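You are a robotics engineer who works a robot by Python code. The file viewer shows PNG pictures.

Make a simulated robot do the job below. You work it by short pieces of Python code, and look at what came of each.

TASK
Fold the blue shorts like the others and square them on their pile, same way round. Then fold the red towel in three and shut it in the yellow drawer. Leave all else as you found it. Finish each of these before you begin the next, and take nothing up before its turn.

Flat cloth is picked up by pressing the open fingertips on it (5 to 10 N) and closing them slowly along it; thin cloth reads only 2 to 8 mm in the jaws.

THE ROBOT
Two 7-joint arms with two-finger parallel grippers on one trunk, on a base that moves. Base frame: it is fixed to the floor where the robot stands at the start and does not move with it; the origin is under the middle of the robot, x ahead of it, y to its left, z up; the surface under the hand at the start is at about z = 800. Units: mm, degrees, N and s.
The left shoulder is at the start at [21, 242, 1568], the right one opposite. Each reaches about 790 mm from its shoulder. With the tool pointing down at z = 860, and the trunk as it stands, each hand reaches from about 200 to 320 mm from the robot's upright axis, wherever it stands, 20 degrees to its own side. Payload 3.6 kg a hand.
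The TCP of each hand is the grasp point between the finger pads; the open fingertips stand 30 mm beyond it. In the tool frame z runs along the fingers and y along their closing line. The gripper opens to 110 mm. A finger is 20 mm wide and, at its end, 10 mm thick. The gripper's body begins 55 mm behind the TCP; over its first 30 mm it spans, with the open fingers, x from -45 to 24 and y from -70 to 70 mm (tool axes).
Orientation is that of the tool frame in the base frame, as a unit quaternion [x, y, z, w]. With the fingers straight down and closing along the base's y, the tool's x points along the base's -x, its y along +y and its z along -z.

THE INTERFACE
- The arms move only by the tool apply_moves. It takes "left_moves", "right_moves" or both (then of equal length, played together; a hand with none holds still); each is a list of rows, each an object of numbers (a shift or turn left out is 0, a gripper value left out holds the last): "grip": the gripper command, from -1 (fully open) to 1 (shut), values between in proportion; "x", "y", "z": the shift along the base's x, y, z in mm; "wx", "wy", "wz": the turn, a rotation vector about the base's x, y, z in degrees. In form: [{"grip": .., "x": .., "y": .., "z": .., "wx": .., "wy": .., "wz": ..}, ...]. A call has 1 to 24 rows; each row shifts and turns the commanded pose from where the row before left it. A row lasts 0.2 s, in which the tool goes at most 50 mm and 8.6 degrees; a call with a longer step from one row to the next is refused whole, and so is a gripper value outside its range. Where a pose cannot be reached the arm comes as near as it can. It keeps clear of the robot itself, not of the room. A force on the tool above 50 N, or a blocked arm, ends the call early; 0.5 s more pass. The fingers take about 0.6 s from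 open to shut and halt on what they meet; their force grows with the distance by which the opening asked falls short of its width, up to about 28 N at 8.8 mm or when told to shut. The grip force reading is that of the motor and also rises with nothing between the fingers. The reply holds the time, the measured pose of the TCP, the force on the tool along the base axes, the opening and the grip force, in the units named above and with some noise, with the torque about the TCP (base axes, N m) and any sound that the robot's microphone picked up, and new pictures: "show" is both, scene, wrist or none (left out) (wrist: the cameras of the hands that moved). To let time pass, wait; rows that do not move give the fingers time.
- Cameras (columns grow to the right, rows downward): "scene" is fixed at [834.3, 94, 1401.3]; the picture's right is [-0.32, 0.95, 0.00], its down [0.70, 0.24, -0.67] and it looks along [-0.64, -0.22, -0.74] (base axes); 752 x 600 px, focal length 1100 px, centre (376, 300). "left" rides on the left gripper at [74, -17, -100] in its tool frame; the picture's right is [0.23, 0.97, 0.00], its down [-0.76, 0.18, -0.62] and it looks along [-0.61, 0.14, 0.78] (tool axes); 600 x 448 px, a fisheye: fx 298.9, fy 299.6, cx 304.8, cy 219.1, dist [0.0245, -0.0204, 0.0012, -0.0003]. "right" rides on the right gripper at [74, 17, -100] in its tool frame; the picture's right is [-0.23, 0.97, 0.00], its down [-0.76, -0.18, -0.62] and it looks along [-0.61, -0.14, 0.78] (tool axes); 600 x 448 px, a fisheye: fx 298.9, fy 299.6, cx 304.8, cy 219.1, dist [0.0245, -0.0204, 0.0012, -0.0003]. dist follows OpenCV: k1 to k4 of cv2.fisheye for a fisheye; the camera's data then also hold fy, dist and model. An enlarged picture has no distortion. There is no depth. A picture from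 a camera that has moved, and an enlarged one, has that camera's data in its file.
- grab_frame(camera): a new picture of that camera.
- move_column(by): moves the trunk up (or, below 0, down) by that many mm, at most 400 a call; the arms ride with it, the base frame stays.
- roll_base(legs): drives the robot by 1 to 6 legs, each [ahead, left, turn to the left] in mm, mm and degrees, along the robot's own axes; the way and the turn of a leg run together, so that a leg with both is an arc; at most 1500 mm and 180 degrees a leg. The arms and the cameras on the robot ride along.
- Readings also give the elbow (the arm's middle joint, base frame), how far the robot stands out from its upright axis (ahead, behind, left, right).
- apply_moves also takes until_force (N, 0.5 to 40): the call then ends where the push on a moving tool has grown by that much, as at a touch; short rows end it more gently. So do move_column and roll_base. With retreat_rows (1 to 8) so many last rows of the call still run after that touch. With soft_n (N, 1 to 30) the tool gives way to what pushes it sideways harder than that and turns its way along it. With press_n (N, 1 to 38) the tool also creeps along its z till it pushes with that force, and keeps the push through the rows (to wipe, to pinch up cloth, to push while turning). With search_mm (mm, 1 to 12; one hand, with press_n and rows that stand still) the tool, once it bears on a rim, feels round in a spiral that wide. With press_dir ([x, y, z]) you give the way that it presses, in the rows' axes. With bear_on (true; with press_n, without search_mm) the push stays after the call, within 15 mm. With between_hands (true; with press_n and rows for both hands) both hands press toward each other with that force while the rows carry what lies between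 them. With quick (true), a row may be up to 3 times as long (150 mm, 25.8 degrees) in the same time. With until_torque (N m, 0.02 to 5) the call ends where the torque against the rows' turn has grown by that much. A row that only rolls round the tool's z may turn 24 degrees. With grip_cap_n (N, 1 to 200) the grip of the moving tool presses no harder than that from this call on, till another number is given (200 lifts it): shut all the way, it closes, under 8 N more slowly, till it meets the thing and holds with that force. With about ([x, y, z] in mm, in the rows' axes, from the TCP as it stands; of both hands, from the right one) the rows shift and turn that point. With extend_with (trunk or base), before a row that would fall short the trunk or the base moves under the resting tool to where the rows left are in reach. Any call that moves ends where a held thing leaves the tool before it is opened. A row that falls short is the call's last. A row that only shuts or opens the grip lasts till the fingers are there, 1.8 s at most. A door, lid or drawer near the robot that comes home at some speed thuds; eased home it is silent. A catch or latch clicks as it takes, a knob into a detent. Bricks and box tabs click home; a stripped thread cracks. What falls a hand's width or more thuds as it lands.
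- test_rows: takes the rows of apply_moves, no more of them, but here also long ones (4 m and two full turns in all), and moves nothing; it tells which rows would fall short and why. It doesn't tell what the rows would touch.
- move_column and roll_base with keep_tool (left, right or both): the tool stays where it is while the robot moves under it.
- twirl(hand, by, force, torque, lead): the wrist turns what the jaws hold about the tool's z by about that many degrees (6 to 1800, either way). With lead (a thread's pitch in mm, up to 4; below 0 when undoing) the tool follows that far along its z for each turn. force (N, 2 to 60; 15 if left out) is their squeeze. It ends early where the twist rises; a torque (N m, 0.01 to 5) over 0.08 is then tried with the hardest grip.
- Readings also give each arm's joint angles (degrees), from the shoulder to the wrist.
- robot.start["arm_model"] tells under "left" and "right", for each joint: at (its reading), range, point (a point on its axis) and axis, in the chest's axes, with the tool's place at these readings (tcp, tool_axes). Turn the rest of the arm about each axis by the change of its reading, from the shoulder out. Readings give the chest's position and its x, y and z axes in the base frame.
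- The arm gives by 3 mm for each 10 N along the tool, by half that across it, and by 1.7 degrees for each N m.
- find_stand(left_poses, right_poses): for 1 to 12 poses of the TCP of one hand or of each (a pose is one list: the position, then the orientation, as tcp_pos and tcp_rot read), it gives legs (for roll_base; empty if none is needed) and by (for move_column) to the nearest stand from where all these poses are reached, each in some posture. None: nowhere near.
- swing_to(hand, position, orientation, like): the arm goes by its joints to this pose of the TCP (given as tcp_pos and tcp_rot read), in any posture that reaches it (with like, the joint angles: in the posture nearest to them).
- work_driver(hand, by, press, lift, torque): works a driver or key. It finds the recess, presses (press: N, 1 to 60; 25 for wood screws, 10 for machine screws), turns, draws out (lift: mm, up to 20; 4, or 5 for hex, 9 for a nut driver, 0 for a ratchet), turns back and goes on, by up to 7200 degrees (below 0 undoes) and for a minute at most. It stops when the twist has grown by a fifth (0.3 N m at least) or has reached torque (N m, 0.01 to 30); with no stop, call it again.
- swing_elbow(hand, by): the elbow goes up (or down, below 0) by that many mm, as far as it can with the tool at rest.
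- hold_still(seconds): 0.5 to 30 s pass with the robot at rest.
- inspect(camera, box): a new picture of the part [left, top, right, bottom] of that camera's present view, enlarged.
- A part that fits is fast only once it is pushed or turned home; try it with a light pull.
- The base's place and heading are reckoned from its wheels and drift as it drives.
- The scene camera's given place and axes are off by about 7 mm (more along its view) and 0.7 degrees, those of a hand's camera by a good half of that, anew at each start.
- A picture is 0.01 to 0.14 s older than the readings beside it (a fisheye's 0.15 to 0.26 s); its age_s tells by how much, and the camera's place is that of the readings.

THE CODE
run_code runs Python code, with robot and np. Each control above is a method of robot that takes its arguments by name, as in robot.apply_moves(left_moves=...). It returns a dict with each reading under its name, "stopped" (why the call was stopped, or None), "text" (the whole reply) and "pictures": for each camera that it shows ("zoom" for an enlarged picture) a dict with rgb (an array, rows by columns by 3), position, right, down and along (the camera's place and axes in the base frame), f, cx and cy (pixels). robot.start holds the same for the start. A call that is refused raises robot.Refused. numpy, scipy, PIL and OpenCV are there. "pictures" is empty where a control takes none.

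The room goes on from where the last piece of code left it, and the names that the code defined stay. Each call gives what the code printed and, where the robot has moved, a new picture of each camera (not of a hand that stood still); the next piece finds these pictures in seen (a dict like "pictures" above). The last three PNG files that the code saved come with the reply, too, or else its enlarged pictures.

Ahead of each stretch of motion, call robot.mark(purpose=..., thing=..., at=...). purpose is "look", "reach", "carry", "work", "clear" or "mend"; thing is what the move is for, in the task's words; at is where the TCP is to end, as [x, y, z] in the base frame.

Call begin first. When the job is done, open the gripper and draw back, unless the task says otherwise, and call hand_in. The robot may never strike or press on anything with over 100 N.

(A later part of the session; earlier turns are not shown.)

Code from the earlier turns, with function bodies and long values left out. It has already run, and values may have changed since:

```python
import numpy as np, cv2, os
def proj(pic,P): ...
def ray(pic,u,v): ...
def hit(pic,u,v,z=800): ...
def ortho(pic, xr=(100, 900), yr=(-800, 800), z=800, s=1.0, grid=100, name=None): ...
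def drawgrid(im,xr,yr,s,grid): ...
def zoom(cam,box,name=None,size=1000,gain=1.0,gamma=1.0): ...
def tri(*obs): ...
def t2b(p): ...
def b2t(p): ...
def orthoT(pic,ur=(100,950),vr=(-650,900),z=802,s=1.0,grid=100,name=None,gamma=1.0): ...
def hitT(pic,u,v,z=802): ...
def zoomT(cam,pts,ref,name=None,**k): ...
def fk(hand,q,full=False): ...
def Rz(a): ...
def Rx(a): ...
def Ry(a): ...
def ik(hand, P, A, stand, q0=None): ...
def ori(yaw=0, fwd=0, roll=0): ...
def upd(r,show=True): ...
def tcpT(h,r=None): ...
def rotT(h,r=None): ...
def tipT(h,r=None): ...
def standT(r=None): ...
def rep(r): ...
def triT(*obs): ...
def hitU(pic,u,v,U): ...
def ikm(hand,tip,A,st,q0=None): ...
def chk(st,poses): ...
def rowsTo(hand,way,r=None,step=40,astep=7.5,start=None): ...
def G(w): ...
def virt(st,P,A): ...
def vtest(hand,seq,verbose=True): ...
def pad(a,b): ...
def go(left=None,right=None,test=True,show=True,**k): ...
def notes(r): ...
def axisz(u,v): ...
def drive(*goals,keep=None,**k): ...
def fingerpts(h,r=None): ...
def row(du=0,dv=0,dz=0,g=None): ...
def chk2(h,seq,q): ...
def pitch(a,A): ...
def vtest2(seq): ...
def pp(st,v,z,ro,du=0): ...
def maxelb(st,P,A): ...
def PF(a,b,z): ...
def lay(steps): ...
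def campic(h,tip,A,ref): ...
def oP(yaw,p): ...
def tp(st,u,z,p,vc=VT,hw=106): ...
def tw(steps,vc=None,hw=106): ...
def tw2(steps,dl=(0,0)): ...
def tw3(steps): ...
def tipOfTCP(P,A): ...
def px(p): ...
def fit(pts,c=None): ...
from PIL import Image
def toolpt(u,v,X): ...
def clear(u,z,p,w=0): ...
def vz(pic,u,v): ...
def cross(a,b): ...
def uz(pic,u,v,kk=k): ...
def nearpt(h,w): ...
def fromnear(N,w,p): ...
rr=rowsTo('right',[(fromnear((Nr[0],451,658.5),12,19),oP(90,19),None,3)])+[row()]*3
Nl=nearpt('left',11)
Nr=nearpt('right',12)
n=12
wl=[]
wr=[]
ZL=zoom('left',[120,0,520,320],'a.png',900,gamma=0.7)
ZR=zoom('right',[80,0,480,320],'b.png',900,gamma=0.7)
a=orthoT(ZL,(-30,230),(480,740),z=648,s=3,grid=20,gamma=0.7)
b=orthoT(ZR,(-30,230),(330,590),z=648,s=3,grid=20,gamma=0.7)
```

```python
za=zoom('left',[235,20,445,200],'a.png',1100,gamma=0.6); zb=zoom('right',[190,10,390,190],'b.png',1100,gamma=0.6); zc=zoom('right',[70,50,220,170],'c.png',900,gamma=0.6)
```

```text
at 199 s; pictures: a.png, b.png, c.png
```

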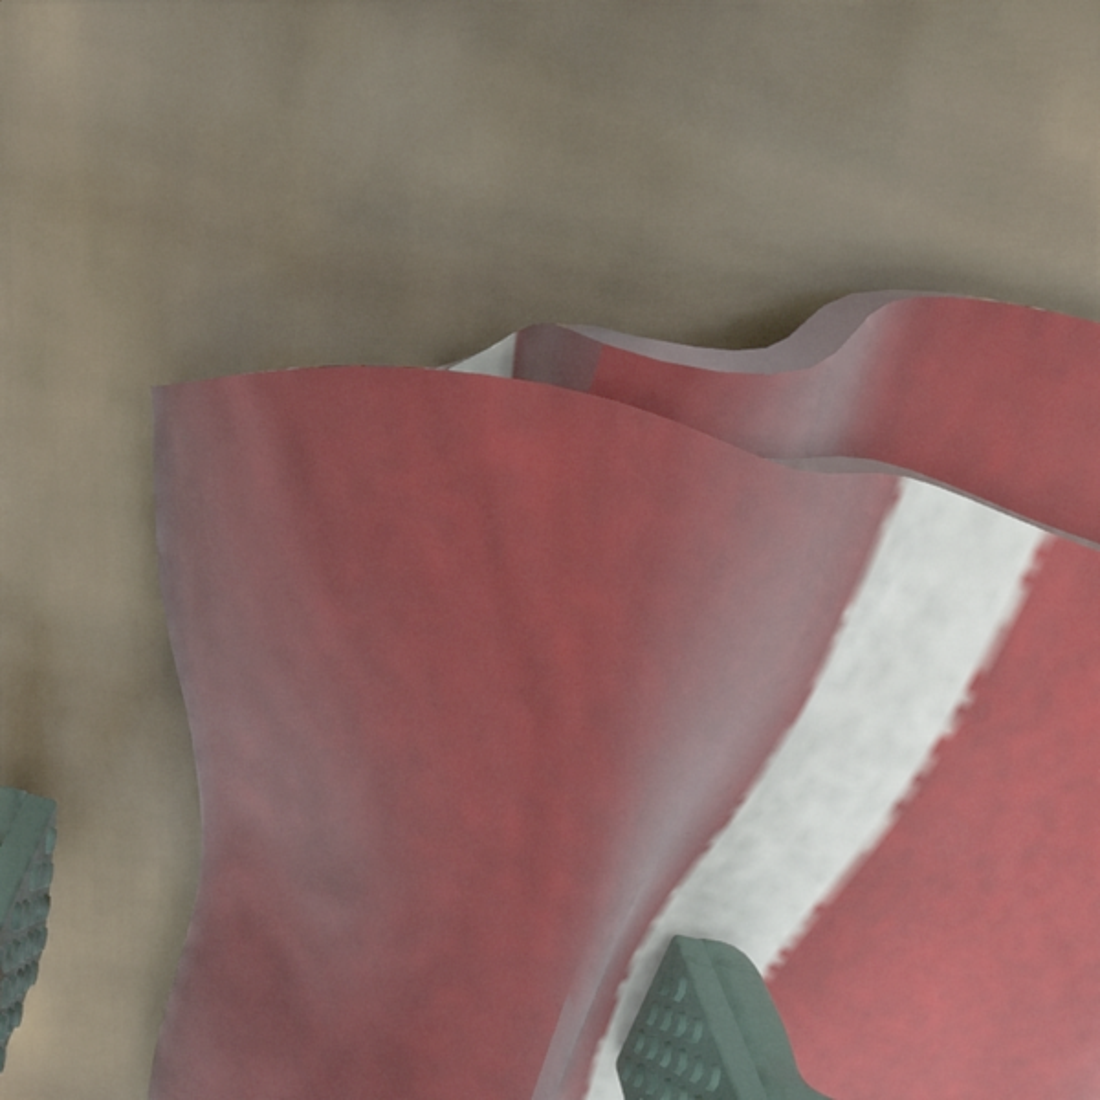

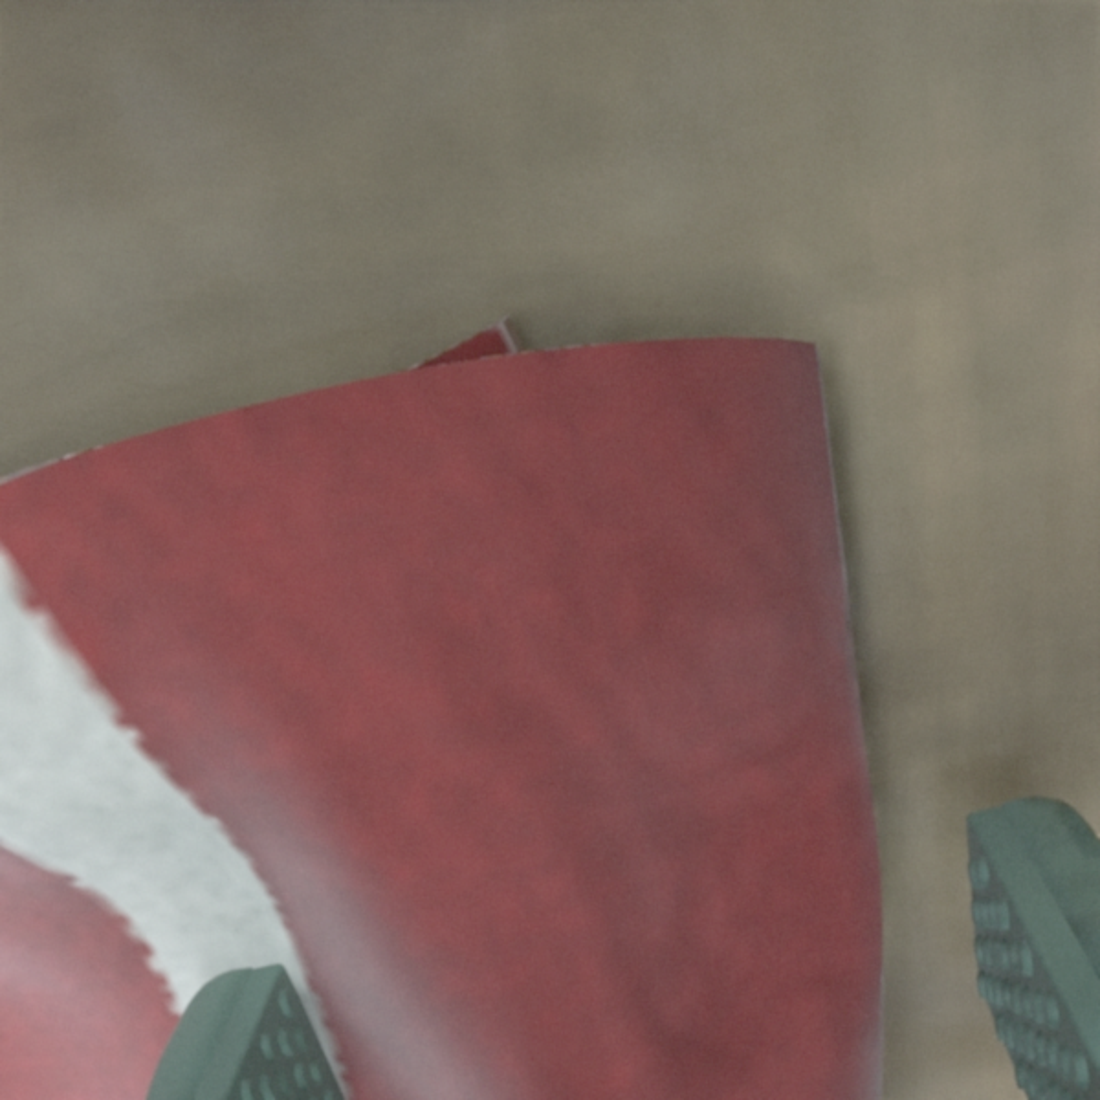

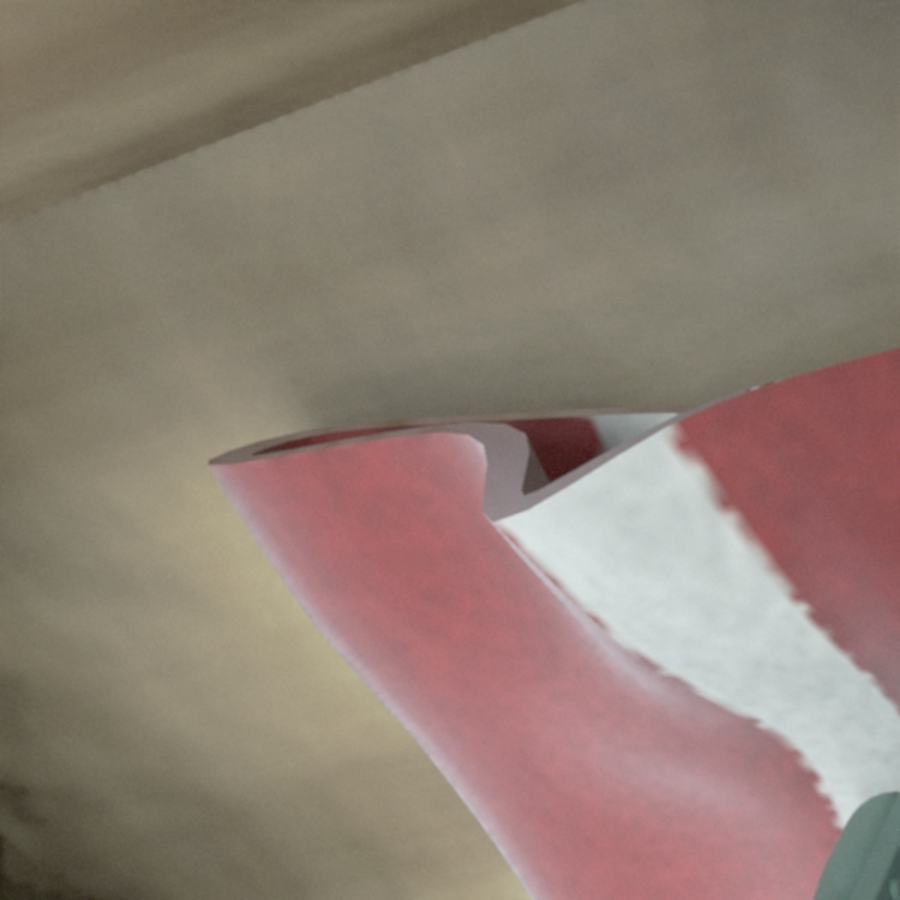

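```python
robot.mark(purpose='mend',thing='red towel',at=t2b([106,447,672]).tolist())
r=go(*tw([(76,674,0,G(70),2),(92,684,0,G(64),1),(106,678,0,G(64),1)],530,82),show=False)
ZL=zoom('left',[120,0,520,320],'a.png',900,gamma=0.7); ZR=zoom('right',[80,0,480,320],'b.png',900,gamma=0.7)
a=orthoT(ZL,(-30,230),(480,740),z=645,s=3,grid=20,gamma=0.7); b=orthoT(ZR,(-30,230),(330,590),z=645,s=3,grid=20,gamma=0.7)
Image.fromarray(np.hstack([a,b])).save('c.png'); print(tipT('left'),tipT('right'))
```

```text
> left joints allow a turn about the tool's z of: [200.0, -190.0]
  > right joints allow a turn about the tool's z of: [190.0, -200.0]
[106.8 611.6 678.4] [106.1 448.2 679.1]
at 201 s; pictures: scene, right, left, a.png, b.png, c.png
```

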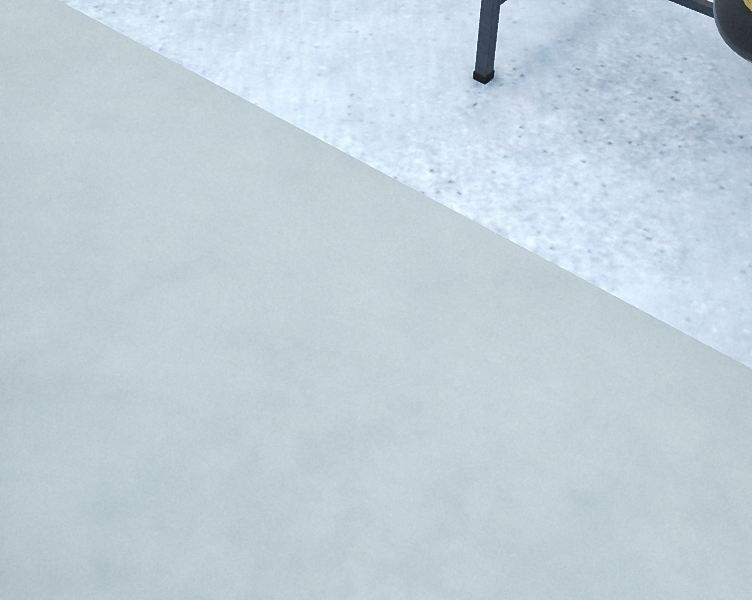

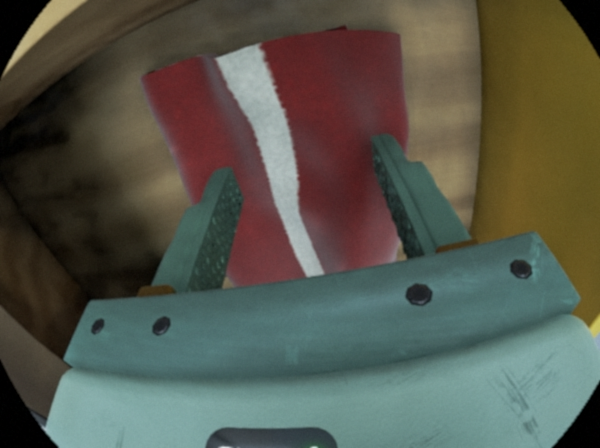

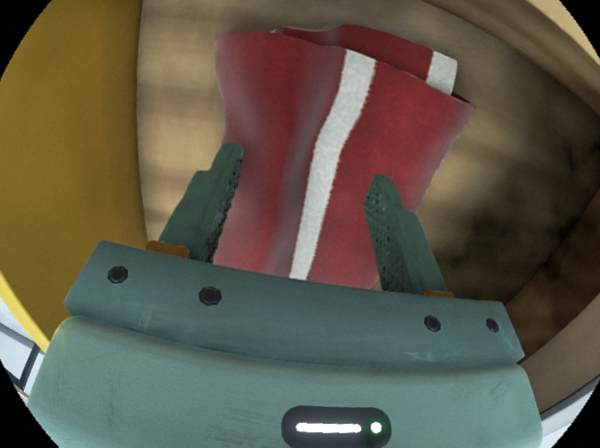

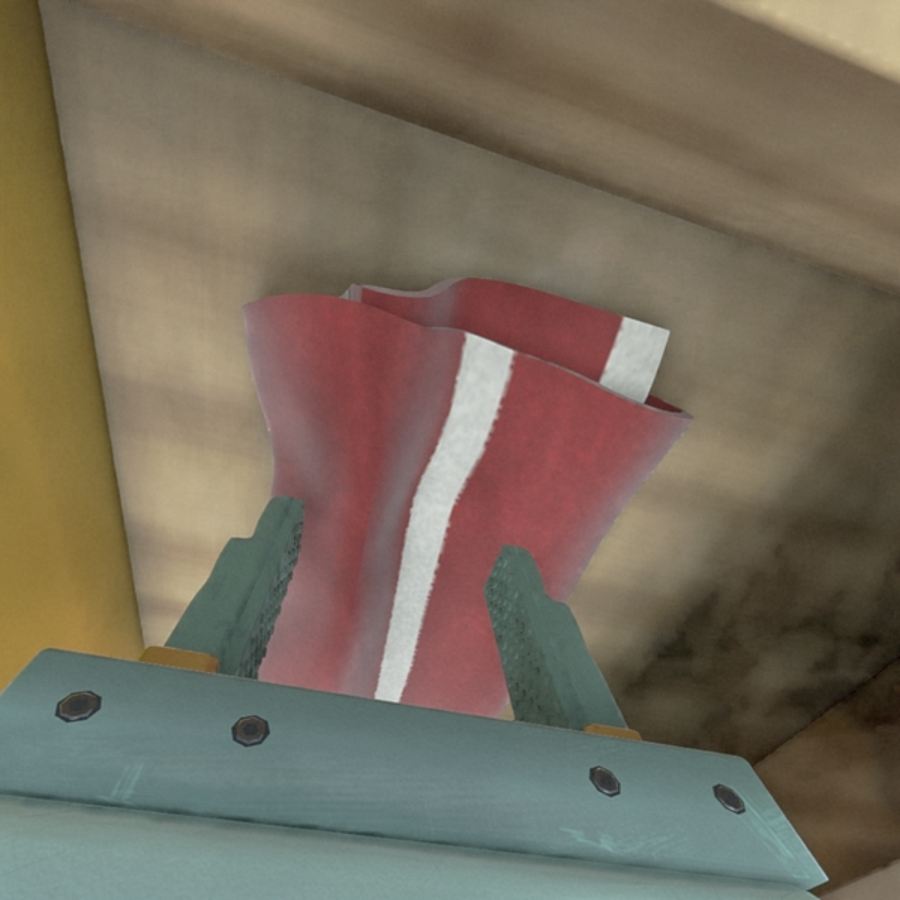

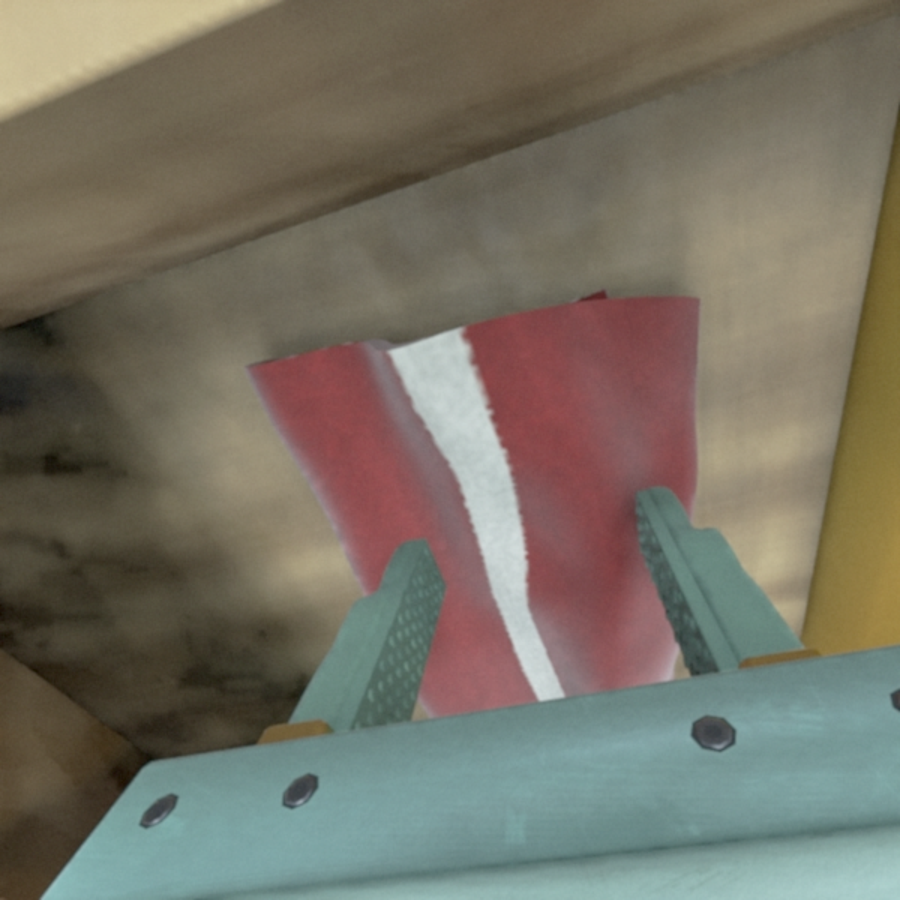

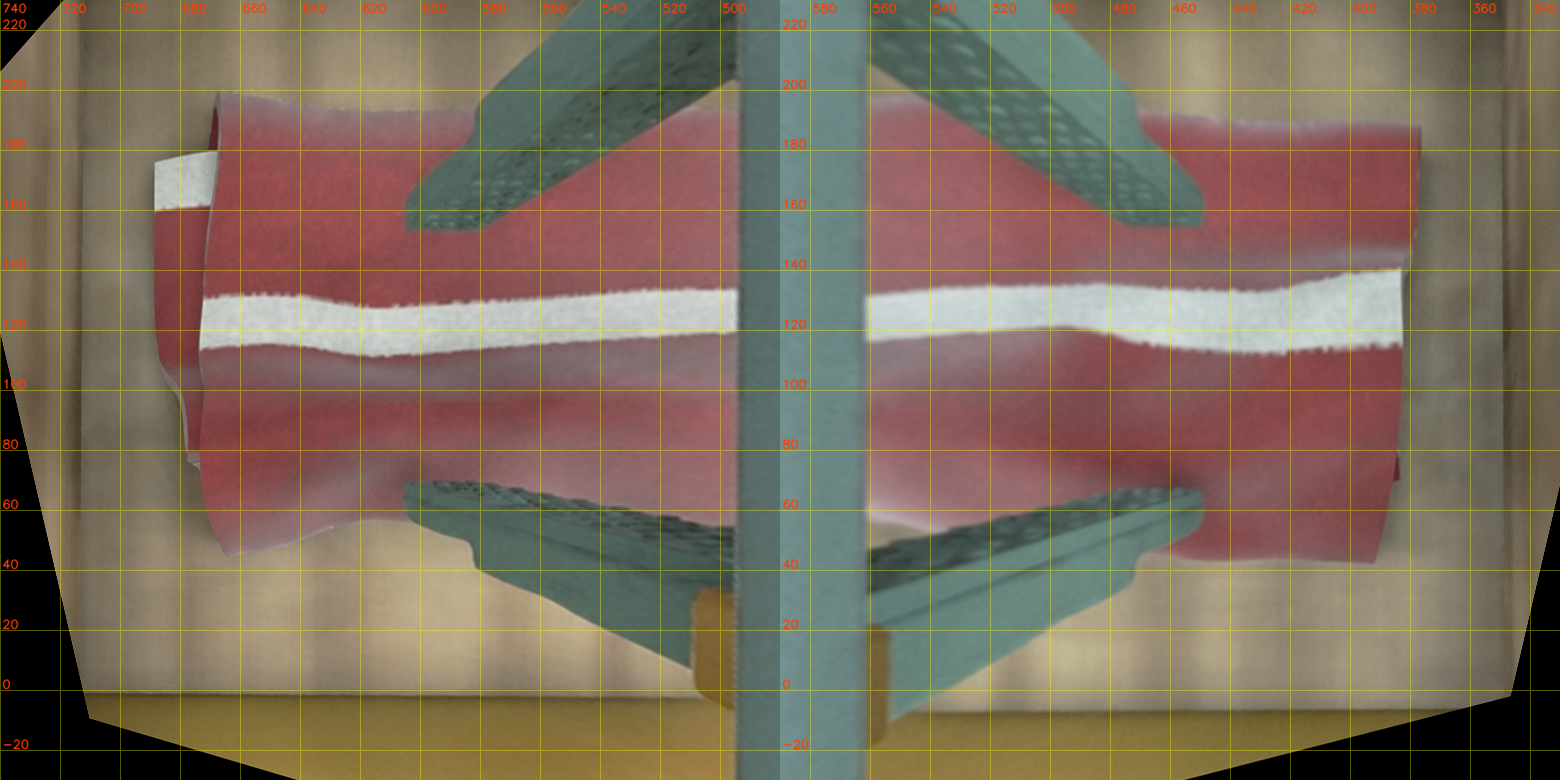

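```python
pr_=[row(0,0,-10),row(0,0,-10),row(0,0,-6)]+[row()]*8
r=go(pr_,pr_,press_n=8,press_dir=[0,0,-1])
ZL=zoom('left',[120,0,520,320],'a.png',900,gamma=0.7); ZR=zoom('right',[80,0,480,320],'b.png',900,gamma=0.7)
a=orthoT(ZL,(-30,230),(480,740),z=645,s=3,grid=20,gamma=0.7); b=orthoT(ZR,(-30,230),(330,590),z=645,s=3,grid=20,gamma=0.7)
Image.fromarray(np.hstack([a,b])).save('c.png')
```

```text
t 203.1 stopped None stand [-207.9  529.5   -0.2 1212.5] out [370.0, 330.0, 410.0, 400.0]
  left tip [105.7 610.7 644.5] z [-0.01, -0.0, -1.0] F [-1.   0.3  7.5] w 63.7 g 0.2 q [44, 24, -92, 93, 64, -86, 14] elb [ 37.7 870.7 973. ]
  right tip [106.5 448.3 645.4] z [-0.0, 0.0, -1.0] F [0.4 0.  7.4] w 64.4 g 0.0 q [44, 23, -90, 93, 64, -87, 13] elb [ 31.2 189.3 969.9]
  > left joints allow a turn about the tool's z of: [210.0, -200.0]
  > right joints allow a turn about the tool's z of: [200.0, -200.0]
at 203 s; pictures: scene, right, left, a.png, b.png, c.png
```

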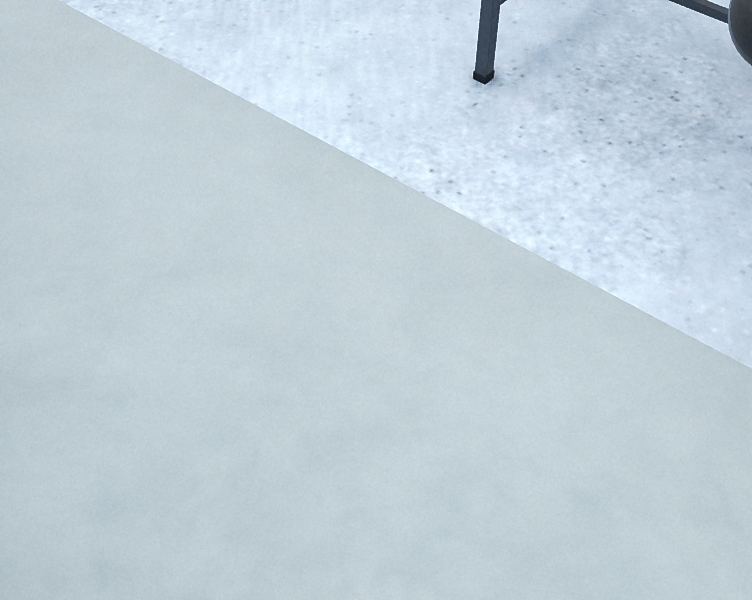

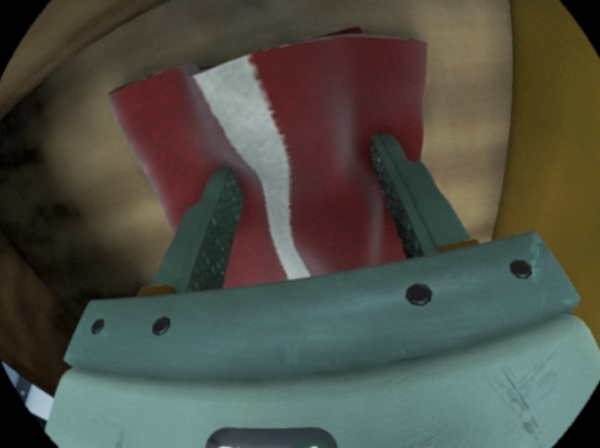

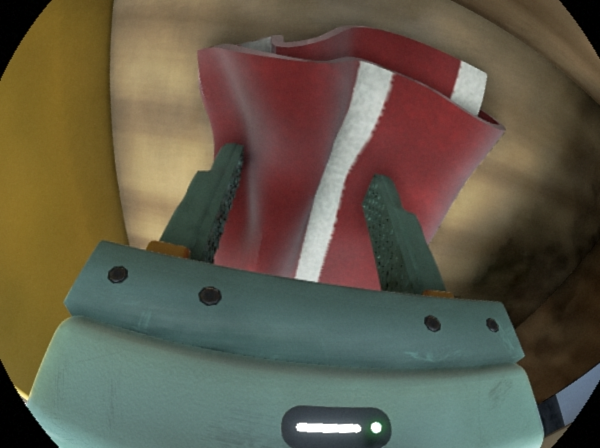

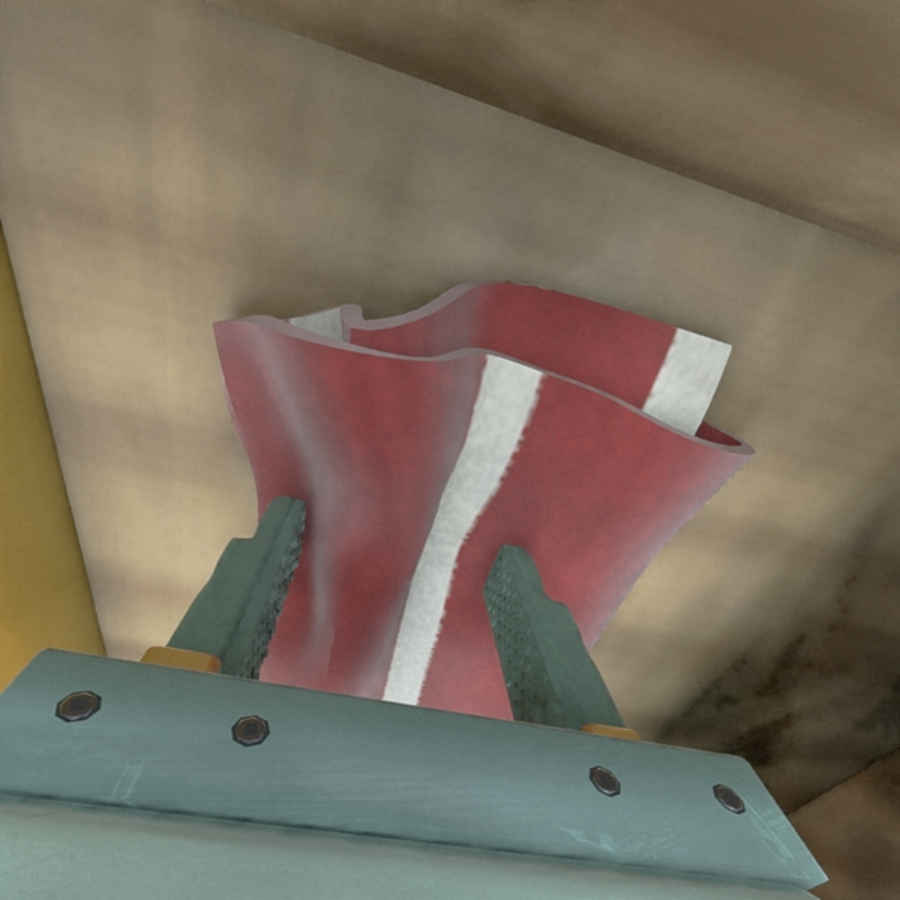

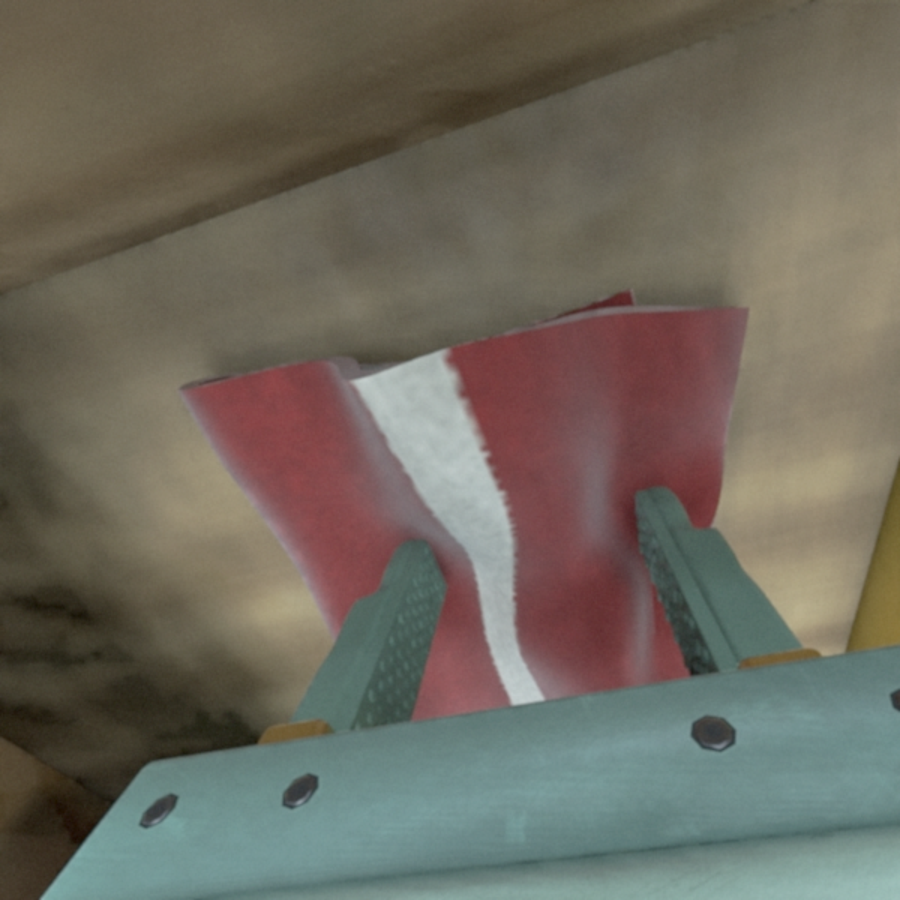

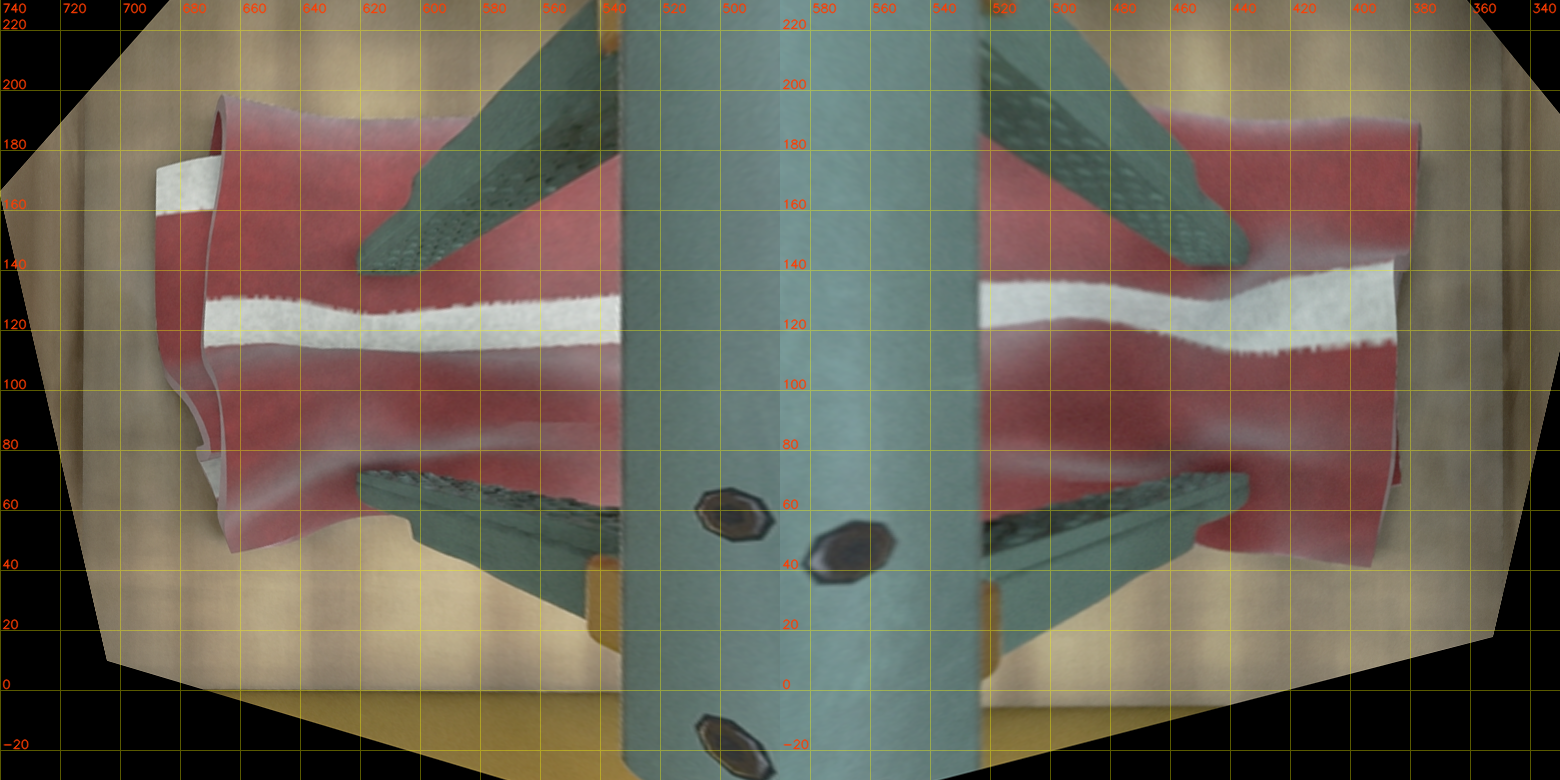

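```python
robot.mark(purpose='mend',thing='red towel',at=t2b([86,448,675]).tolist())
n=9
l=[row(-22.5/n,0,0,G(64+45*(i+1)/n)) for i in range(n)]+[row()]
rr=[row(-20/n,0,0,G(64+40*(i+1)/n)) for i in range(n)]+[row()]
r=go(l,rr,press_n=8,press_dir=[0,0,-1])
ZL=zoom('left',[120,0,520,320],'a.png',900,gamma=0.7); ZR=zoom('right',[80,0,480,320],'b.png',900,gamma=0.7)
a=orthoT(ZL,(-30,230),(480,740),z=645,s=3,grid=20,gamma=0.7); b=orthoT(ZR,(-30,230),(330,590),z=645,s=3,grid=20,gamma=0.7)
Image.fromarray(np.hstack([a,b])).save('c.png')
```

```text
t 205.4 stopped None stand [-207.9  529.5   -0.2 1212.5] out [360.0, 330.0, 410.0, 400.0]
  left tip [ 85.4 611.4 641.2] z [0.01, -0.0, -1.0] F [ 1.8 -0.1  6.9] w 109.2 g 1.1 q [42, 25, -93, 96, 60, -87, 17] elb [ 27.7 875.3 967.9]
  right tip [ 87.3 448.9 642.4] z [0.01, 0.0, -1.0] F [ 0.7 -1.4  7.8] w 104.4 g 0.9 q [42, 24, -92, 96, 60, -88, 16] elb [ 21.9 184.6 964.9]
  > left joints allow a turn about the tool's z of: [210.0, -200.0]
  > right joints allow a turn about the tool's z of: [200.0, -210.0]
at 205 s; pictures: scene, right, left, a.png, b.png, c.png
```

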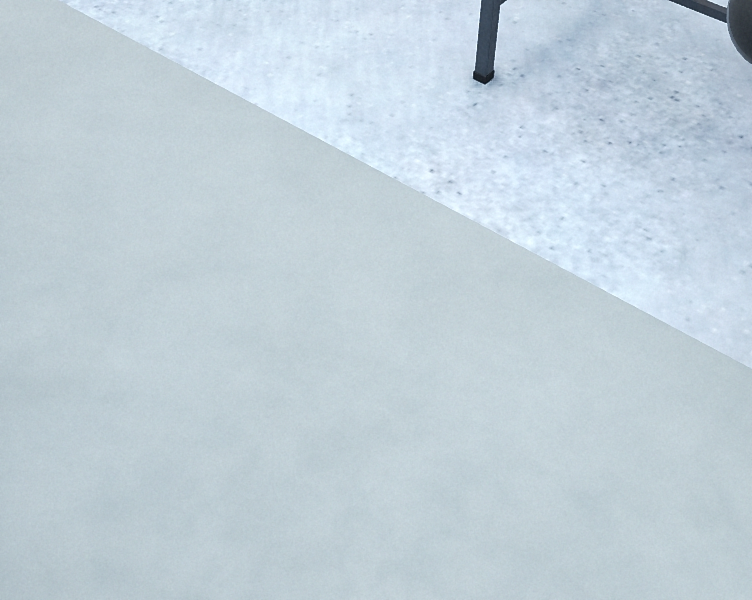

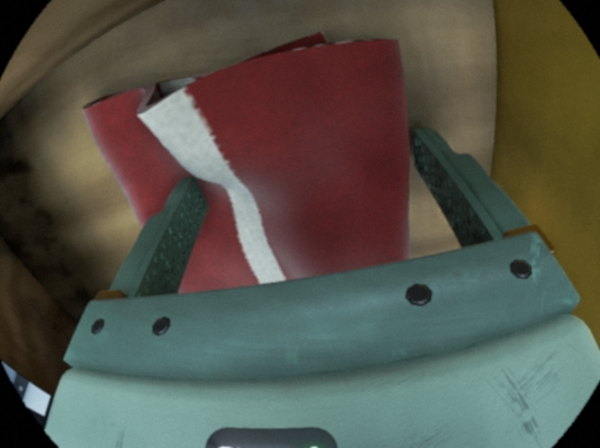

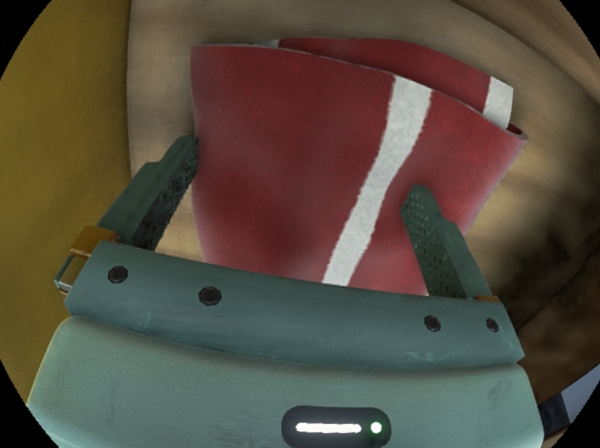

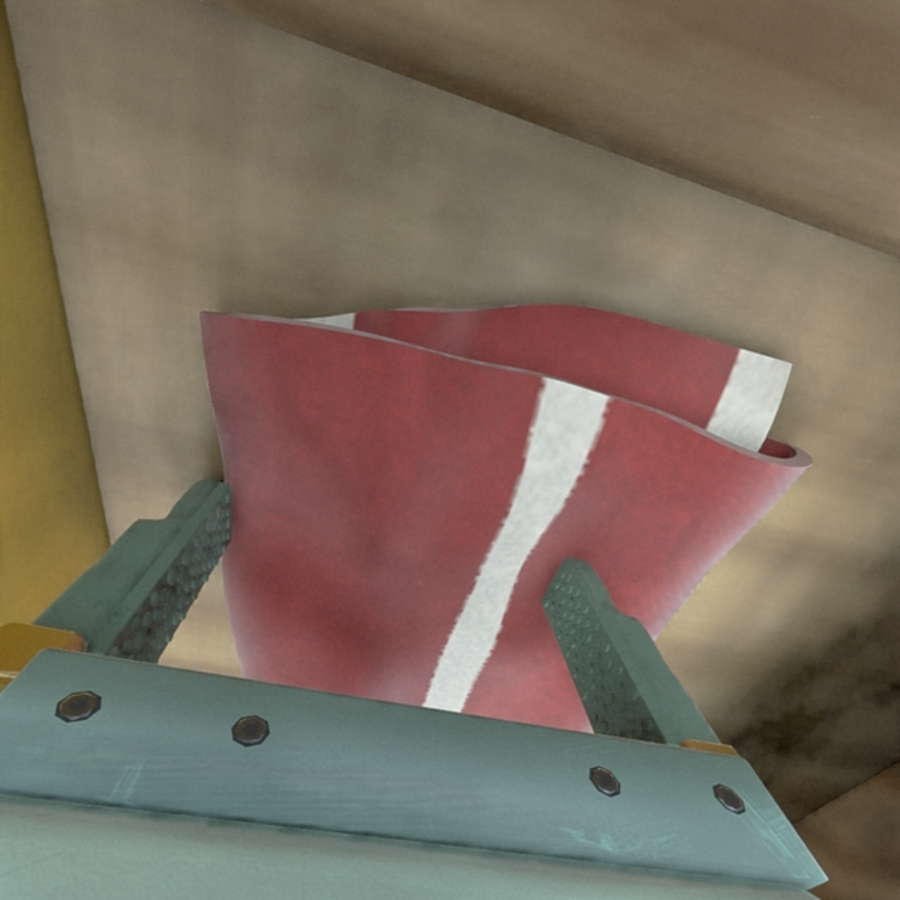

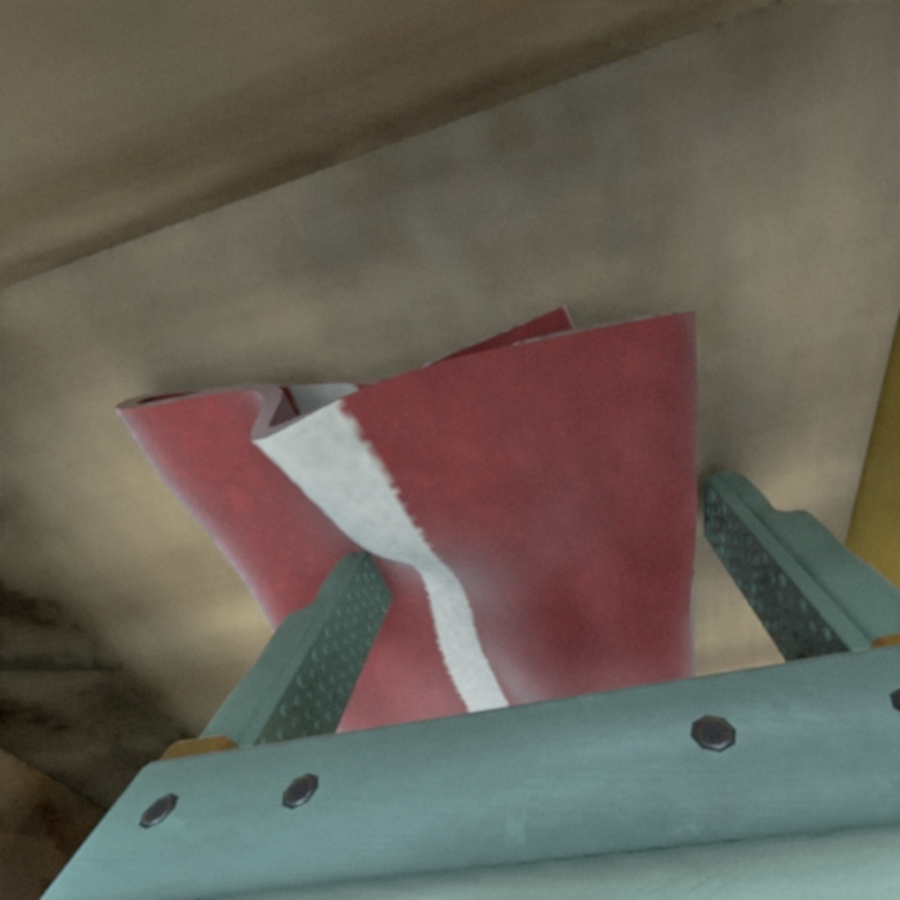

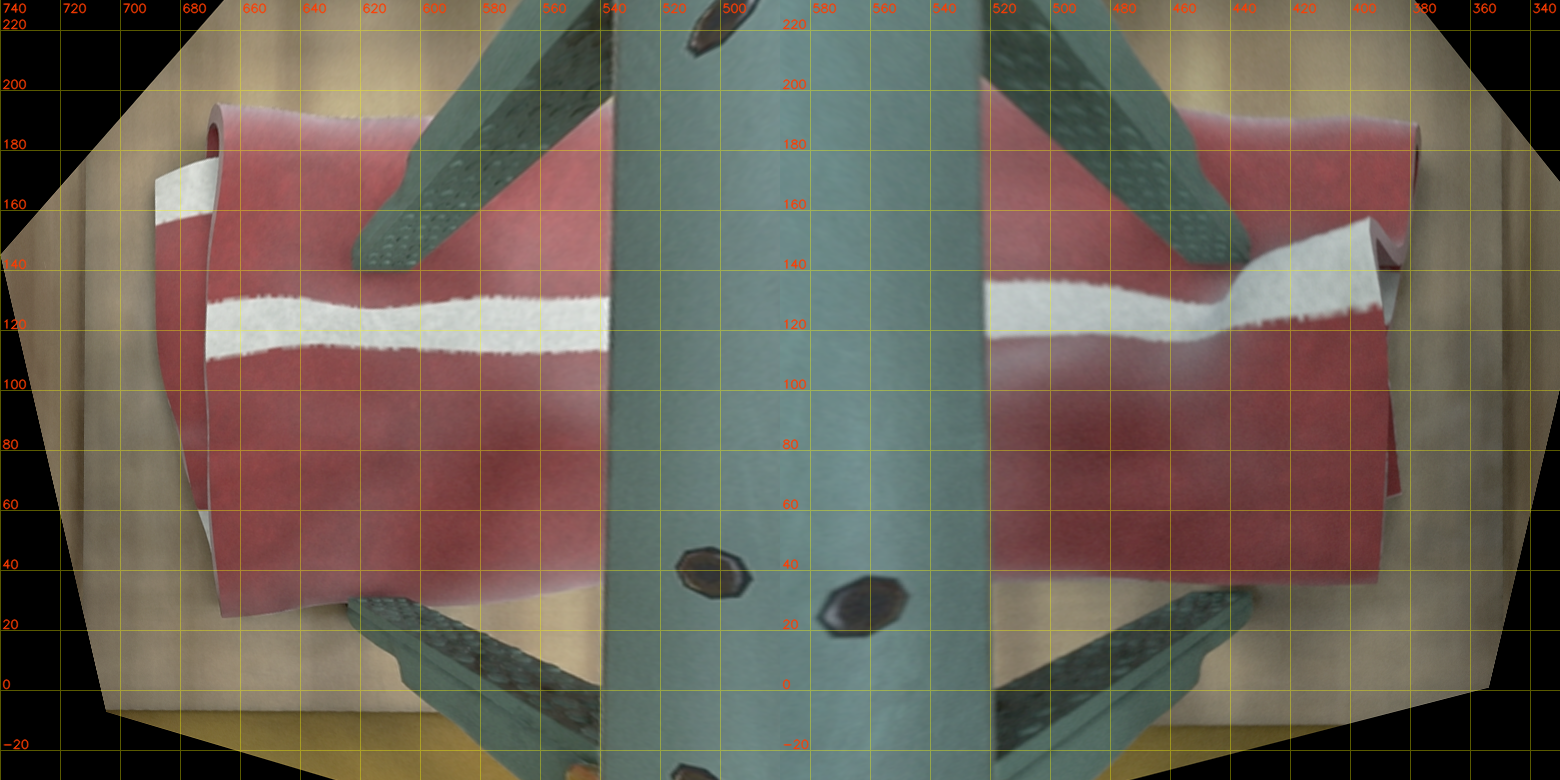

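```python
robot.mark(purpose='mend',thing='yellow drawer',at=t2b([37,449,672]).tolist())
r=upd(robot.roll_base(legs=[[-50,0,0]],until_force=12)); notes(r)
ZL=zoom('left',[120,0,520,320]); ZR=zoom('right',[80,0,480,320])
a=orthoT(ZL,(-80,180),(480,740),z=642,s=3,grid=20,gamma=0.7); b=orthoT(ZR,(-80,180),(330,590),z=642,s=3,grid=20,gamma=0.7)
Image.fromarray(np.hstack([a,b])).save('c.png')
```

```text
t 208.8 stopped None stand [-254.5  526.5   -0.3 1212.5] out [360.0, 300.0, 410.0, 400.0]
  left tip [ 35.9 612.  641.5] z [0.01, -0.0, -1.0] F [ 1.4 -0.6  6.7] w 109.2 g 0.7 q [42, 25, -93, 96, 60, -87, 17] elb [-21.6 875.8 968. ]
  right tip [ 38.2 449.3 642.8] z [0.01, 0.0, -1.0] F [ 0.6 -1.   6.9] w 104.4 g 1.0 q [42, 24, -92, 96, 61, -88, 16] elb [-27.3 185.9 965.2]
at 209 s; pictures: scene, right, left, c.png
```

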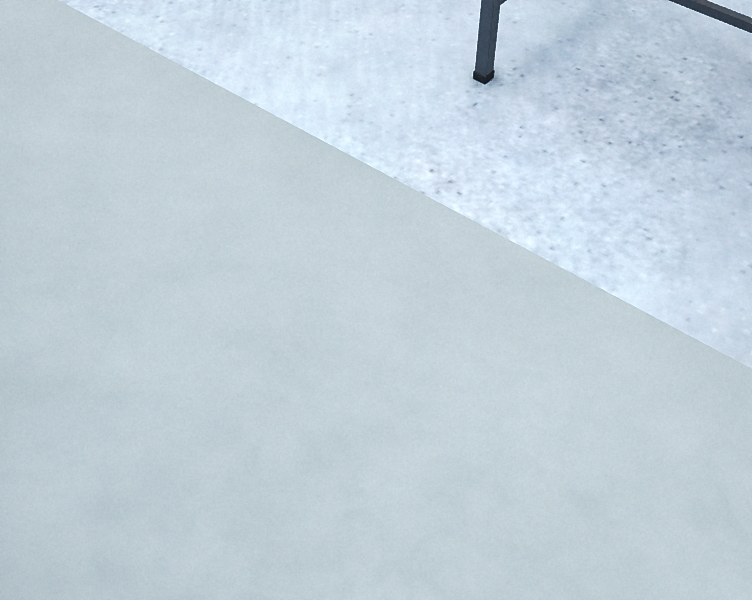

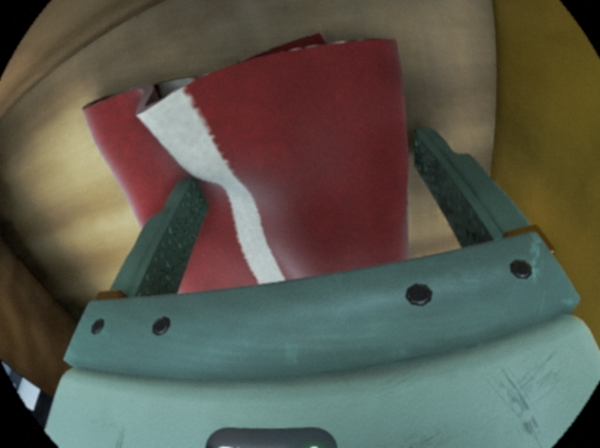

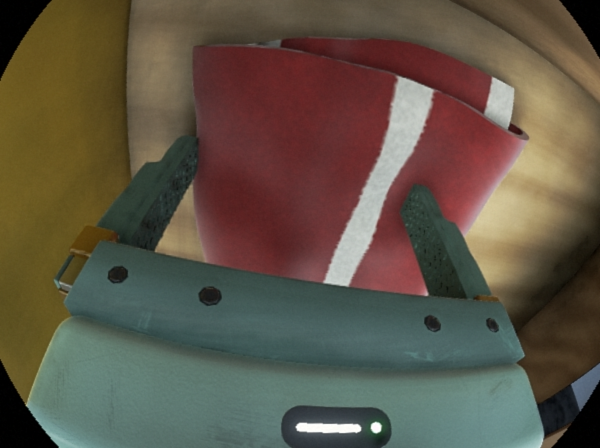

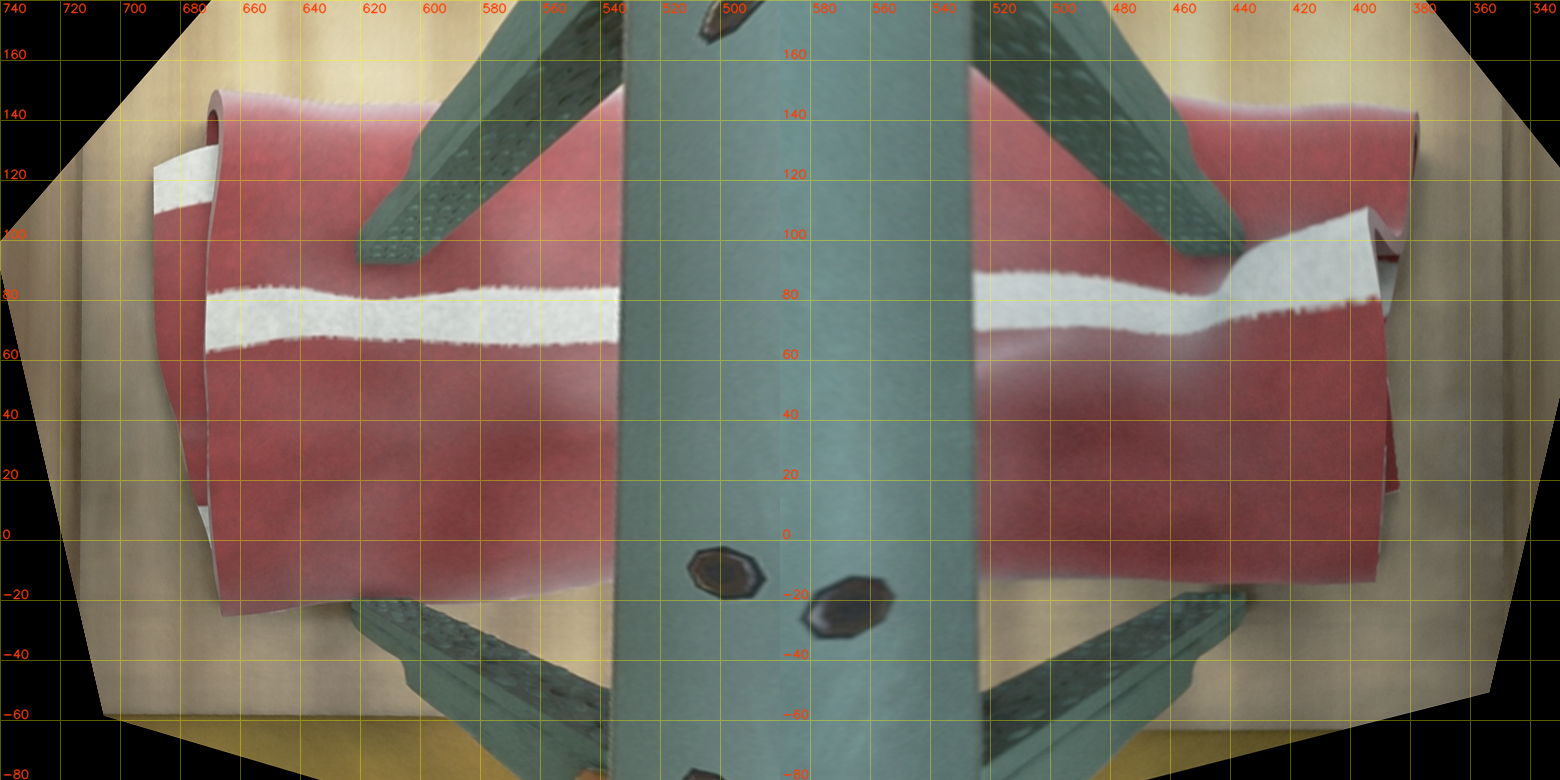

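```python
robot.mark(purpose='mend',thing='red towel',at=t2b([101,448,672]).tolist())
r=go(*tw([(37,664,0,G(100),1),(55,682,-1,G(70),1),(95,682,-4,G(30),2),(114,668,-5,G(30),1),(115,652,-5,G(30),2)],530,82),show=False)
sq=[row(0,0,-5),row(),row()]+[row(-3.5,0,0.3,G(30+7*(i+1))) for i in range(4)]+[row()]
r=go(sq,sq,press_n=4,press_dir=[0,0,-1])
ZL=zoom('left',[120,0,520,320],'a.png',900,gamma=0.7); ZR=zoom('right',[80,0,480,320],'b.png',900,gamma=0.7)
a=orthoT(ZL,(-80,180),(480,740),z=642,s=3,grid=20,gamma=0.7); b=orthoT(ZR,(-80,180),(330,590),z=642,s=3,grid=20,gamma=0.7)
Image.fromarray(np.hstack([a,b])).save('c.png')
```

```text
> left joints allow a turn about the tool's z of: [170.0, -200.0]
  > right joints allow a turn about the tool's z of: [200.0, -170.0]
t 212.7 stopped None stand [-254.5  526.6   -0.3 1212.3] out [430.0, 300.0, 390.0, 380.0]
  left tip [101.7 611.7 644.1] z [-0.09, -0.0, -1.0] F [1.1 0.  3. ] w 58.2 g 0.0 q [47, 20, -87, 82, 74, -86, 2] elb [  6.7 850.8 979.9]
  right tip [100.7 447.9 644.1] z [-0.09, 0.0, -1.0] F [ 0.5 -0.4  1.3] w 58.2 g 0.1 q [47, 20, -86, 81, 74, -87, 1] elb [  0.1 209.8 977. ]
  > left joints allow a turn about the tool's z of: [180.0, -200.0]
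  > right joints allow a turn about the tool's z of: [200.0, -170.0]
at 213 s; pictures: scene, right, left, a.png, b.png, c.png
```

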